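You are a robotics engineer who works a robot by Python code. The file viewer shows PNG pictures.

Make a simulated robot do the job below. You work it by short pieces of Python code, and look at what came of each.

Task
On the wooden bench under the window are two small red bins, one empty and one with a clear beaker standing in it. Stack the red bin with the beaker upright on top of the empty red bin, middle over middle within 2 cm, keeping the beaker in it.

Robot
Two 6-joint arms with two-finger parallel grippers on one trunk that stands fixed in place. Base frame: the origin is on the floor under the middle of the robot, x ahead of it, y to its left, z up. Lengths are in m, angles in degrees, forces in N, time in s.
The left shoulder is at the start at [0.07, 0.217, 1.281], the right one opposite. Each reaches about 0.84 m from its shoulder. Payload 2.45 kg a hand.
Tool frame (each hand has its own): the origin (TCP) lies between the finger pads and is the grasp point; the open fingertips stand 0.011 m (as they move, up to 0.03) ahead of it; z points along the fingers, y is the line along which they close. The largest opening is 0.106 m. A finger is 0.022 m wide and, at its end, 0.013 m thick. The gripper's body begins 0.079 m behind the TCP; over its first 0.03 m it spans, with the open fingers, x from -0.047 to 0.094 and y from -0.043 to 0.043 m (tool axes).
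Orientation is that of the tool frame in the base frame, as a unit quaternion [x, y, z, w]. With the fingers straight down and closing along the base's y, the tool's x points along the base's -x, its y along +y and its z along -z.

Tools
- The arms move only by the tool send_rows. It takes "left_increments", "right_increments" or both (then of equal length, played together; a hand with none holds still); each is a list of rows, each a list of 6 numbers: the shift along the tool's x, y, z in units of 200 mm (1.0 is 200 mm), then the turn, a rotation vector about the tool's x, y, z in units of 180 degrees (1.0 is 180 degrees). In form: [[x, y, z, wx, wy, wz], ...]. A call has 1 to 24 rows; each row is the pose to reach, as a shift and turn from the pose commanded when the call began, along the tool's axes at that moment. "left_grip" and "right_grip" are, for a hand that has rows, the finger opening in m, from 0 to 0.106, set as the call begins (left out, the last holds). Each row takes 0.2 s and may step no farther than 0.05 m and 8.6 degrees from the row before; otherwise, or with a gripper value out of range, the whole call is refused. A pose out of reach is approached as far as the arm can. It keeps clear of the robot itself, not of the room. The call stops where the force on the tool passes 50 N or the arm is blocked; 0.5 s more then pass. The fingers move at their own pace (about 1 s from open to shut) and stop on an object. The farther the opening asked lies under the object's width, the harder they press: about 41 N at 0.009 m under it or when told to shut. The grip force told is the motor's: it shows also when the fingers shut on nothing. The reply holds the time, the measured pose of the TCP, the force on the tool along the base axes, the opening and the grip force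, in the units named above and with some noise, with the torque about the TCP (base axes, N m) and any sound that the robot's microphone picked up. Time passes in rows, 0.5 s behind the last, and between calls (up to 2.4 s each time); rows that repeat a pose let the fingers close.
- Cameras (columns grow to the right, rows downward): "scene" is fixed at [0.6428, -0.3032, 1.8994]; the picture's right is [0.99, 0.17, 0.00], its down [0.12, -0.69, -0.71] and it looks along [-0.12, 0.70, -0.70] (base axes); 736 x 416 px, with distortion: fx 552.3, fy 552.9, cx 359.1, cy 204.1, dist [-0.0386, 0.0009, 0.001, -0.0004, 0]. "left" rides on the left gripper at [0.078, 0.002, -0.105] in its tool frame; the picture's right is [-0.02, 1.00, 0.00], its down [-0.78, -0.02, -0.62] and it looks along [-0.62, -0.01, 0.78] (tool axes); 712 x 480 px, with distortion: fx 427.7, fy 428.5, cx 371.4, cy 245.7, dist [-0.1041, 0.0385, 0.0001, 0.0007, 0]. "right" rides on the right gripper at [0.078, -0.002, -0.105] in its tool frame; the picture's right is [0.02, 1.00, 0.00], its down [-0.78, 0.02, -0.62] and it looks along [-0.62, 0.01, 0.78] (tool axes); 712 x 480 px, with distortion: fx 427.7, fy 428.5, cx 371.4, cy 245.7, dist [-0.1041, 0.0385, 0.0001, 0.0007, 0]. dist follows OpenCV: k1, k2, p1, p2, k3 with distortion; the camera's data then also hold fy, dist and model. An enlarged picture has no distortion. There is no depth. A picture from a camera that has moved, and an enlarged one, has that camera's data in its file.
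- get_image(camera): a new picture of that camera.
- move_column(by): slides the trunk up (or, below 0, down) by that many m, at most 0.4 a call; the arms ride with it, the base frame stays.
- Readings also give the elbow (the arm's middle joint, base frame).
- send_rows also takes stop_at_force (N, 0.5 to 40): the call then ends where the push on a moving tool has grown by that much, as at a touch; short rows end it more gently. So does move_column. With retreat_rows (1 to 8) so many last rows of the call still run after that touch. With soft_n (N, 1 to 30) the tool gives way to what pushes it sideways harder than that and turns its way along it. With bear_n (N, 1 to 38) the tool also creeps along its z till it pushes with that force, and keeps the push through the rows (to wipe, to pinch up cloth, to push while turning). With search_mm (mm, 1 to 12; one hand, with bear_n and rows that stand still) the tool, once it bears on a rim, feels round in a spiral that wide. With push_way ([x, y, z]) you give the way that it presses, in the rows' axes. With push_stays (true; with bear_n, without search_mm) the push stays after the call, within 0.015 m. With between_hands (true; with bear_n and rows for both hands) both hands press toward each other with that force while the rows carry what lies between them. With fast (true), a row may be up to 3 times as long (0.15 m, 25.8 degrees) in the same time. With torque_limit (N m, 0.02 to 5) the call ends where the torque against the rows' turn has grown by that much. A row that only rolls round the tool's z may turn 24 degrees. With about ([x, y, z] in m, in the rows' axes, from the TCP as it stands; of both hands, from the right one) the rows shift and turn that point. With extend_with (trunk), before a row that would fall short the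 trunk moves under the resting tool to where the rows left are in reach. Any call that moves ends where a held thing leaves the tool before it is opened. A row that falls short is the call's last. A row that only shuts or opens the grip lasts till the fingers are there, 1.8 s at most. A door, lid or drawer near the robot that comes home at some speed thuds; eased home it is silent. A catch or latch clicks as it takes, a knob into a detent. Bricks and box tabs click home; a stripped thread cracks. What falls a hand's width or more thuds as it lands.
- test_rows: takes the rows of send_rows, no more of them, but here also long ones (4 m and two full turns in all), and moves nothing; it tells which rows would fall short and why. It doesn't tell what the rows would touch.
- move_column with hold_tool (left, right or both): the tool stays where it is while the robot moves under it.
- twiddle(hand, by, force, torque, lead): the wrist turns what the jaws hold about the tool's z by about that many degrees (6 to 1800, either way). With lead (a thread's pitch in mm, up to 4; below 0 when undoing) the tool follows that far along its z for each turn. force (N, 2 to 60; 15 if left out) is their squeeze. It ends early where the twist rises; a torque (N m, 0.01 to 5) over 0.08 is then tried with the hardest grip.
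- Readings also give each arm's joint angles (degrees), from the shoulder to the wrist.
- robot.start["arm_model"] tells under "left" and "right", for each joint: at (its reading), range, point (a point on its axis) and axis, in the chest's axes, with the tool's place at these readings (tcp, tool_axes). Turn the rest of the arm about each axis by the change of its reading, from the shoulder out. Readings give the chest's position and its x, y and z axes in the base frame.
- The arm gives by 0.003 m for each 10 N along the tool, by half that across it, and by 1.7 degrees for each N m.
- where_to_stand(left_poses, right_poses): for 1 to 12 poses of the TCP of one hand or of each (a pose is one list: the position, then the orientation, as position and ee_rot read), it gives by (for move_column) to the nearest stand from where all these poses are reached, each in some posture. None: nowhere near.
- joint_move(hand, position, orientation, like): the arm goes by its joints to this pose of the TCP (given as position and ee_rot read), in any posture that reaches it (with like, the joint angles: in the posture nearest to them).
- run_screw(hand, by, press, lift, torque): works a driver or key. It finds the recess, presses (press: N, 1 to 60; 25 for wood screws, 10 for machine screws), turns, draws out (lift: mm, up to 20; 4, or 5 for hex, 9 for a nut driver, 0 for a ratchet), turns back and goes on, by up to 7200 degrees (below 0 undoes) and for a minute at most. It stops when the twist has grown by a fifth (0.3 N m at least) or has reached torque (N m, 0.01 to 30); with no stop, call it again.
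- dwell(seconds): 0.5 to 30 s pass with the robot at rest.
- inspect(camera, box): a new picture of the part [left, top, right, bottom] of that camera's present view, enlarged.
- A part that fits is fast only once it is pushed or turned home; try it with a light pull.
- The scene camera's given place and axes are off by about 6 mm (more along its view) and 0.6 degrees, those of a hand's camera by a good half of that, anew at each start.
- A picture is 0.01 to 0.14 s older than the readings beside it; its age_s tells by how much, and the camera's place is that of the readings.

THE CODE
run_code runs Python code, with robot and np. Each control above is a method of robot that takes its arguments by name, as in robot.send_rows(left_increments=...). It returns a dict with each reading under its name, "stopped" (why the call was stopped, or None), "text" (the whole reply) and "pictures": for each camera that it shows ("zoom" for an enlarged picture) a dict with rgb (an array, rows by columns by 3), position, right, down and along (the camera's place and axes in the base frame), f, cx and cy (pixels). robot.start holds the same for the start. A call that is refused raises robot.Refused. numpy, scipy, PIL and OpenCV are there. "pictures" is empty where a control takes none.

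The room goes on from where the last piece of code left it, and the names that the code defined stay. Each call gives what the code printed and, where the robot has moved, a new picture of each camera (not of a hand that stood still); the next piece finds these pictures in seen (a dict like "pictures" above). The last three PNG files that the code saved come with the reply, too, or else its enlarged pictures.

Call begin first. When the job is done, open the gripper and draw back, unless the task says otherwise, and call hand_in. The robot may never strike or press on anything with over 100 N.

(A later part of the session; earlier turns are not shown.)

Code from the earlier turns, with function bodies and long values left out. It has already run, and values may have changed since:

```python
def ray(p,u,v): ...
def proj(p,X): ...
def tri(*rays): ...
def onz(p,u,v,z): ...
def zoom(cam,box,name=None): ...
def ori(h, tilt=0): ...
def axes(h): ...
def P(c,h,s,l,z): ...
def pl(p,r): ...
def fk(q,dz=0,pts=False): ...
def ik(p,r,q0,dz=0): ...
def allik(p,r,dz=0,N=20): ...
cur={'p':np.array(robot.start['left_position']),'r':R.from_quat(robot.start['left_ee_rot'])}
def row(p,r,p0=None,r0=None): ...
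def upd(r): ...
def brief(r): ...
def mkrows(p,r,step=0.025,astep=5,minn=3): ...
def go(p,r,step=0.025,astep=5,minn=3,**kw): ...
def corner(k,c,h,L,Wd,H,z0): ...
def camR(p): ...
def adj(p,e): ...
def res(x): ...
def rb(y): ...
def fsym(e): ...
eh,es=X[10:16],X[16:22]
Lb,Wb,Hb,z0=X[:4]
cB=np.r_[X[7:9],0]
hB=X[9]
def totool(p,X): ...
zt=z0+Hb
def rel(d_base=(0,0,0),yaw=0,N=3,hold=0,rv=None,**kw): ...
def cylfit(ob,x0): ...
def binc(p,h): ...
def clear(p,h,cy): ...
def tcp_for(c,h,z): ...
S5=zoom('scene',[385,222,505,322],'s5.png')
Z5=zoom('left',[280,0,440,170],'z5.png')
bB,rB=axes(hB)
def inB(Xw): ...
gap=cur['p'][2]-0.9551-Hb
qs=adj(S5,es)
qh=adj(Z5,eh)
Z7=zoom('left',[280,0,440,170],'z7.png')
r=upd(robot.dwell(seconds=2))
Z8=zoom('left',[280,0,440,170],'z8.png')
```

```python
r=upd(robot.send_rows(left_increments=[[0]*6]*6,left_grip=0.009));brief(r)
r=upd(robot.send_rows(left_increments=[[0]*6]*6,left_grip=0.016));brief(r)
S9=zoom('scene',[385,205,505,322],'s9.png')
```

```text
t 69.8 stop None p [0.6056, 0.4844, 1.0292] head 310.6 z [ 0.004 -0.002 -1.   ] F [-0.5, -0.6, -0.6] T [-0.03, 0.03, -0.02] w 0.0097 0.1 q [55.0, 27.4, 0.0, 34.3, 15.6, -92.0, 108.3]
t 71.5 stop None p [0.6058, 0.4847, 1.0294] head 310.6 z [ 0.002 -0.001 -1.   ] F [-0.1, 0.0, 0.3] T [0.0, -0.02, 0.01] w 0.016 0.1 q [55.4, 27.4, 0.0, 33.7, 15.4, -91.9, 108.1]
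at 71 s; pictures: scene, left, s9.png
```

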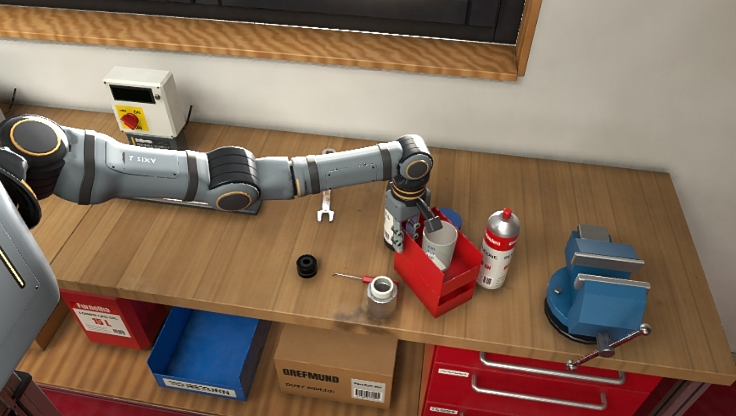

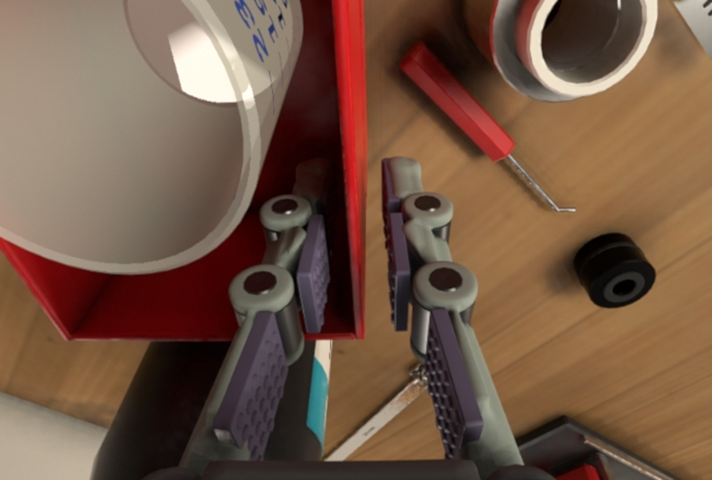

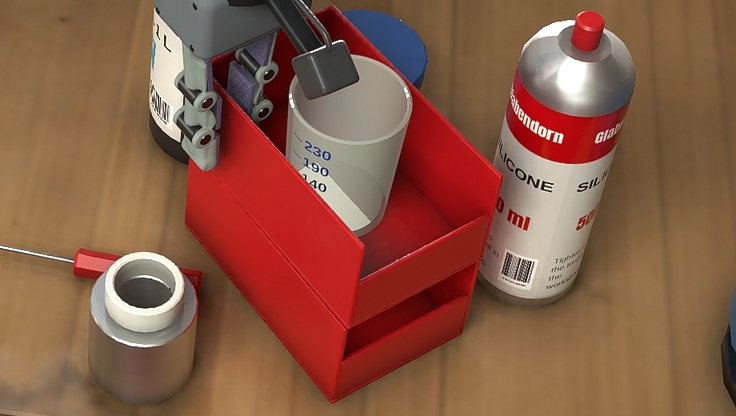

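```python
print(robot.test_rows(left_increments=[[0,0,-0.25,0,0,0],[0,0,-0.5,0,0,0]])['text'])
r=rel([0,0,0.10],N=24)
```

```text
every row is in reach
t 76.6 stop None p [0.6061, 0.4849, 1.1312] head 310.6 z [ 0.003 -0.003 -1.   ] F [0.0, -0.1, -0.3] T [-0.01, 0.03, 0.02] w 0.016 0.1 q [59.0, 29.3, 0.0, 45.3, 15.6, -106.8, 109.6]
at 77 s; pictures: scene, left
```

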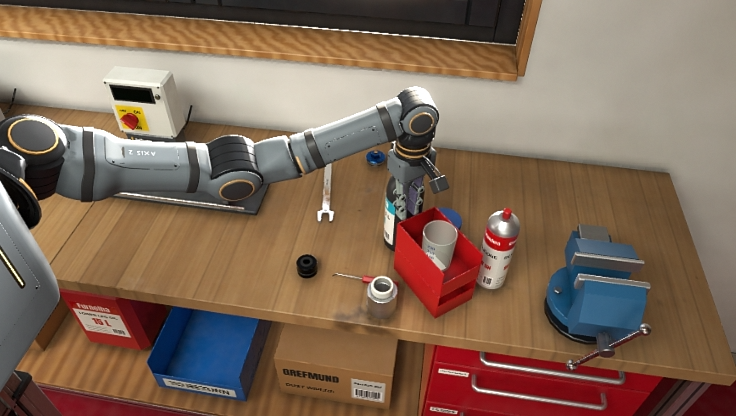

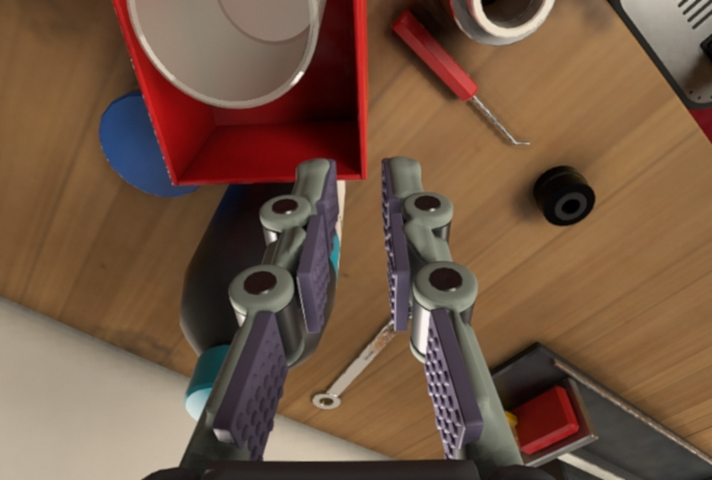

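```python
r=upd(robot.move_column(by=0.06));brief(r)
r=go([0.40,0.50,1.19],ori(255),step=0.02)
if r:
    r=upd(robot.send_rows(left_increments=[[0]*6]*6,left_grip=0.106))
    r=go([0.34,0.49,1.23],ori(200),step=0.02)
r=upd(robot.dwell(seconds=4));brief(r)
SF=zoom('scene',[290,140,530,330],'f1.png')
SF2=zoom('scene',[385,200,505,322],'f2.png')
LF=robot.get_image(camera='left')['pictures']['left']
```

```text
t 78.0 stop None p [0.6066, 0.484, 1.1896] head 310.6 z [ 0.    -0.004 -1.   ] F [-0.6, -0.2, 0.4] T [-0.03, -0.03, -0.02] w 0.016 0.0 q [58.9, 29.4, 0.0, 45.4, 15.7, -106.8, 109.6]
NOT MOVED: left hand would fall short: row 13, 14, 15 (row 13: the arm can't take that pose from this posture; short by 0.005 m and 1.0 degrees; the last pose is in reach with the trunk moved by -0.2 m; with extend_with the robot looks for a place from which the rows are in reach)
t 82.0 stop None p [0.6069, 0.4846, 1.1909] head 310.6 z [ 0.001 -0.003 -1.   ] F [0.0, -0.4, -0.2] T [0.0, 0.0, -0.02] w 0.016 0.2 q [58.9, 29.4, 0.0, 45.5, 15.7, -106.9, 109.6]
at 82 s; pictures: scene, right, left, f1.png, f2.png
```

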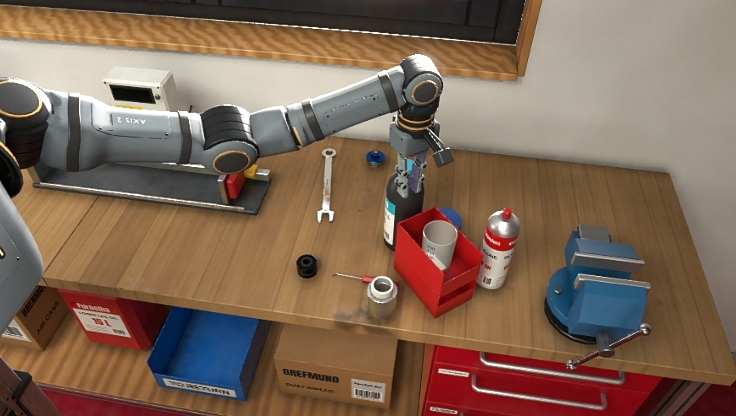

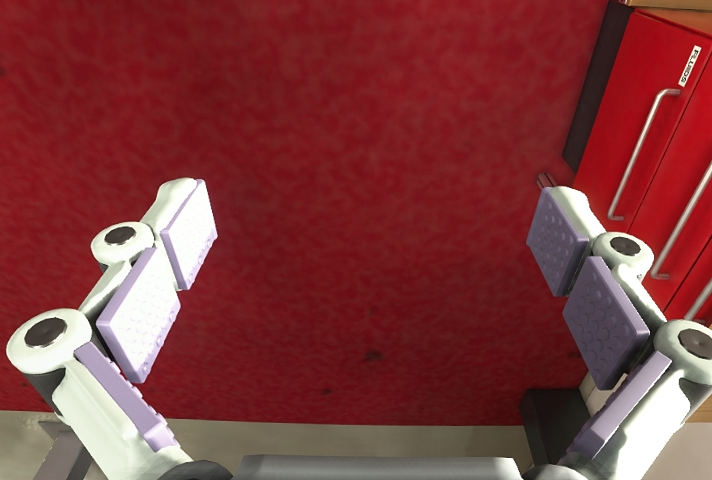

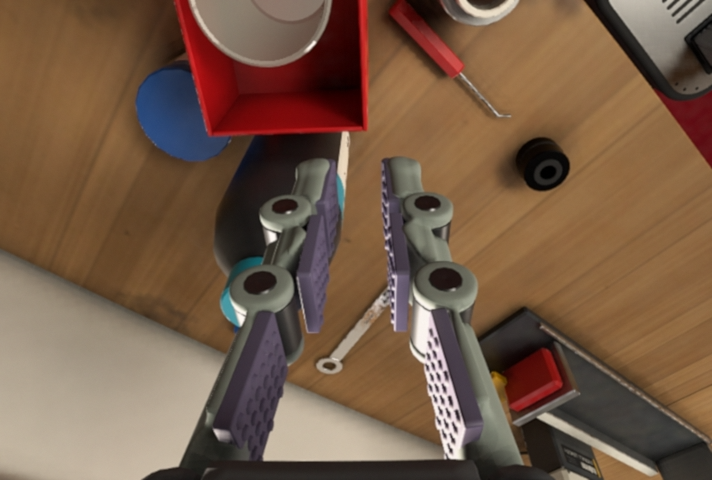

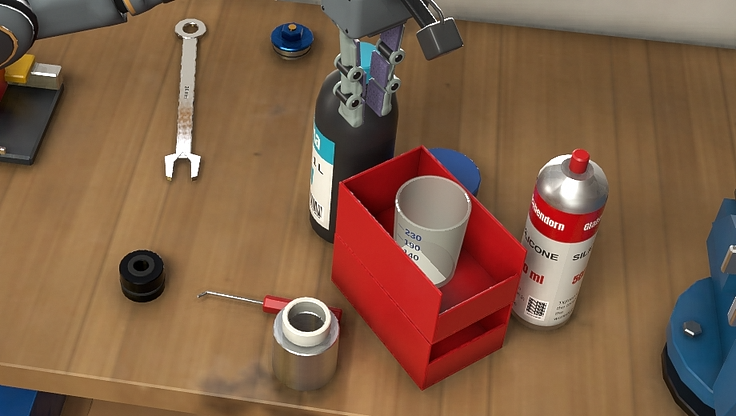

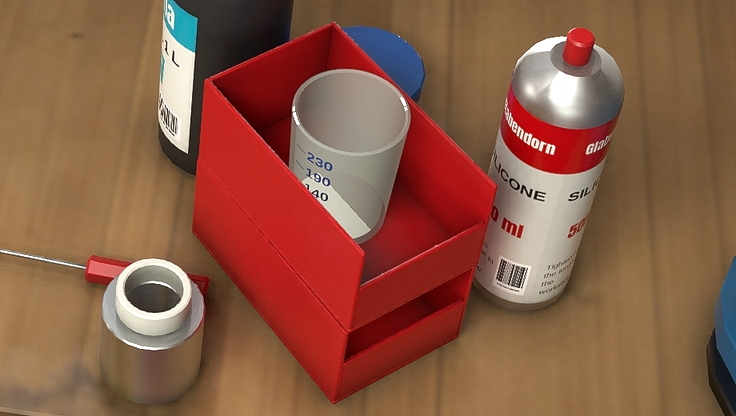

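```python
r=go([0.45,0.52,1.19],ori(262),step=0.02)
if r:
    r=upd(robot.send_rows(left_increments=[[0]*6]*6,left_grip=0.106))
    r=upd(robot.dwell(seconds=3));brief(r)
SF3=zoom('scene',[385,200,505,322],'f2.png')
SF=zoom('scene',[290,140,530,330],'f1.png')
qs=adj(SF2,es)
pts=[inB(onz(qs,*uv,zt+Hb)) for uv in ((205,81),(334,22),(364,252),(497,187))]
print(np.array(pts),'top bin middle minus lower bin middle',np.mean(pts,0)[:2])
```

```text
t 85.1 stop None p [0.4489, 0.5192, 1.1909] head 262.0 z [ 0.001  0.008 -1.   ] F [-0.2, -1.0, -0.6] T [0.0, 0.01, -0.01] w 0.016 0.2 q [14.7, 65.4, 0.0, 89.9, 64.9, -104.5, 81.7]
t 90.2 stop None p [0.4497, 0.5184, 1.1895] head 262.0 z [-0.005  0.003 -1.   ] F [-0.3, -0.1, -0.2] T [0.02, 0.0, 0.0] w 0.1058 0.1 q [15.4, 64.7, 0.0, 89.4, 64.3, -105.2, 81.2]
[[ 0.0794 -0.049   1.0481]
 [ 0.0807  0.0509  1.0481]
 [-0.0786 -0.0454  1.0481]
 [-0.0796  0.0512  1.0481]] top bin middle minus lower bin middle [0.0005 0.0019]
at 90 s; pictures: scene, left, f2.png, f1.png
```

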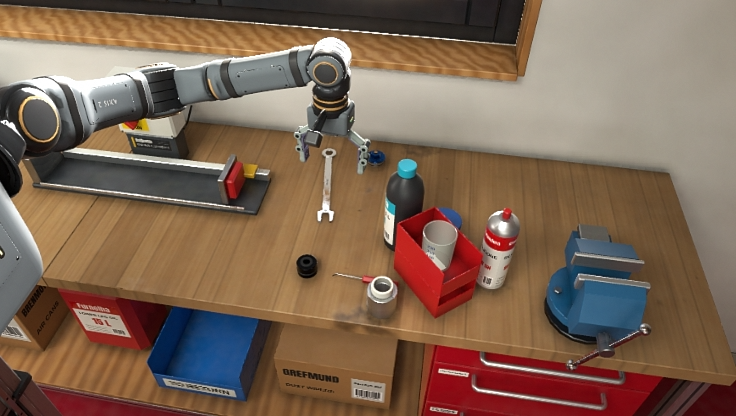

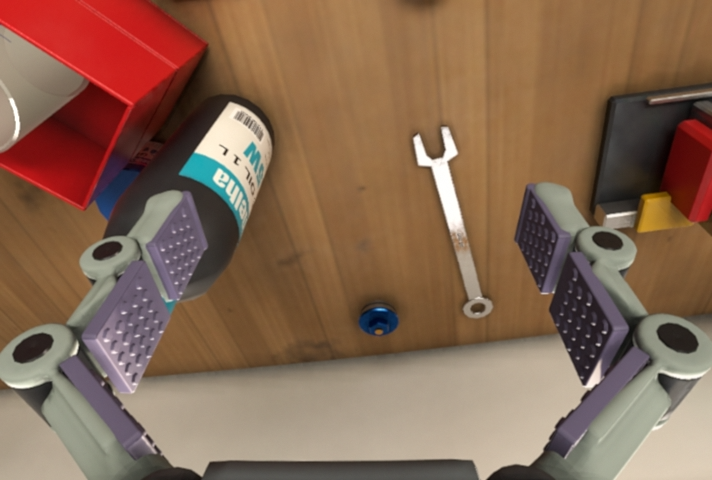

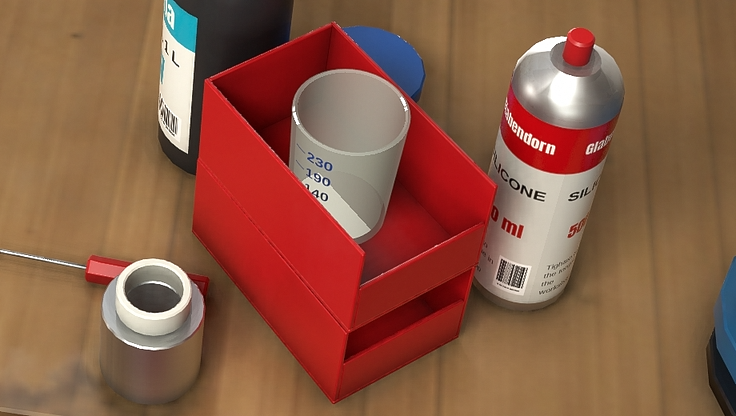

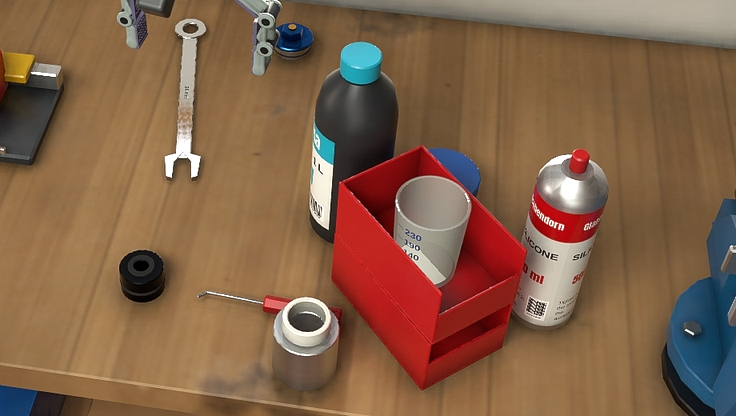

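Request:
hand_in()

```text
Handed in.
```

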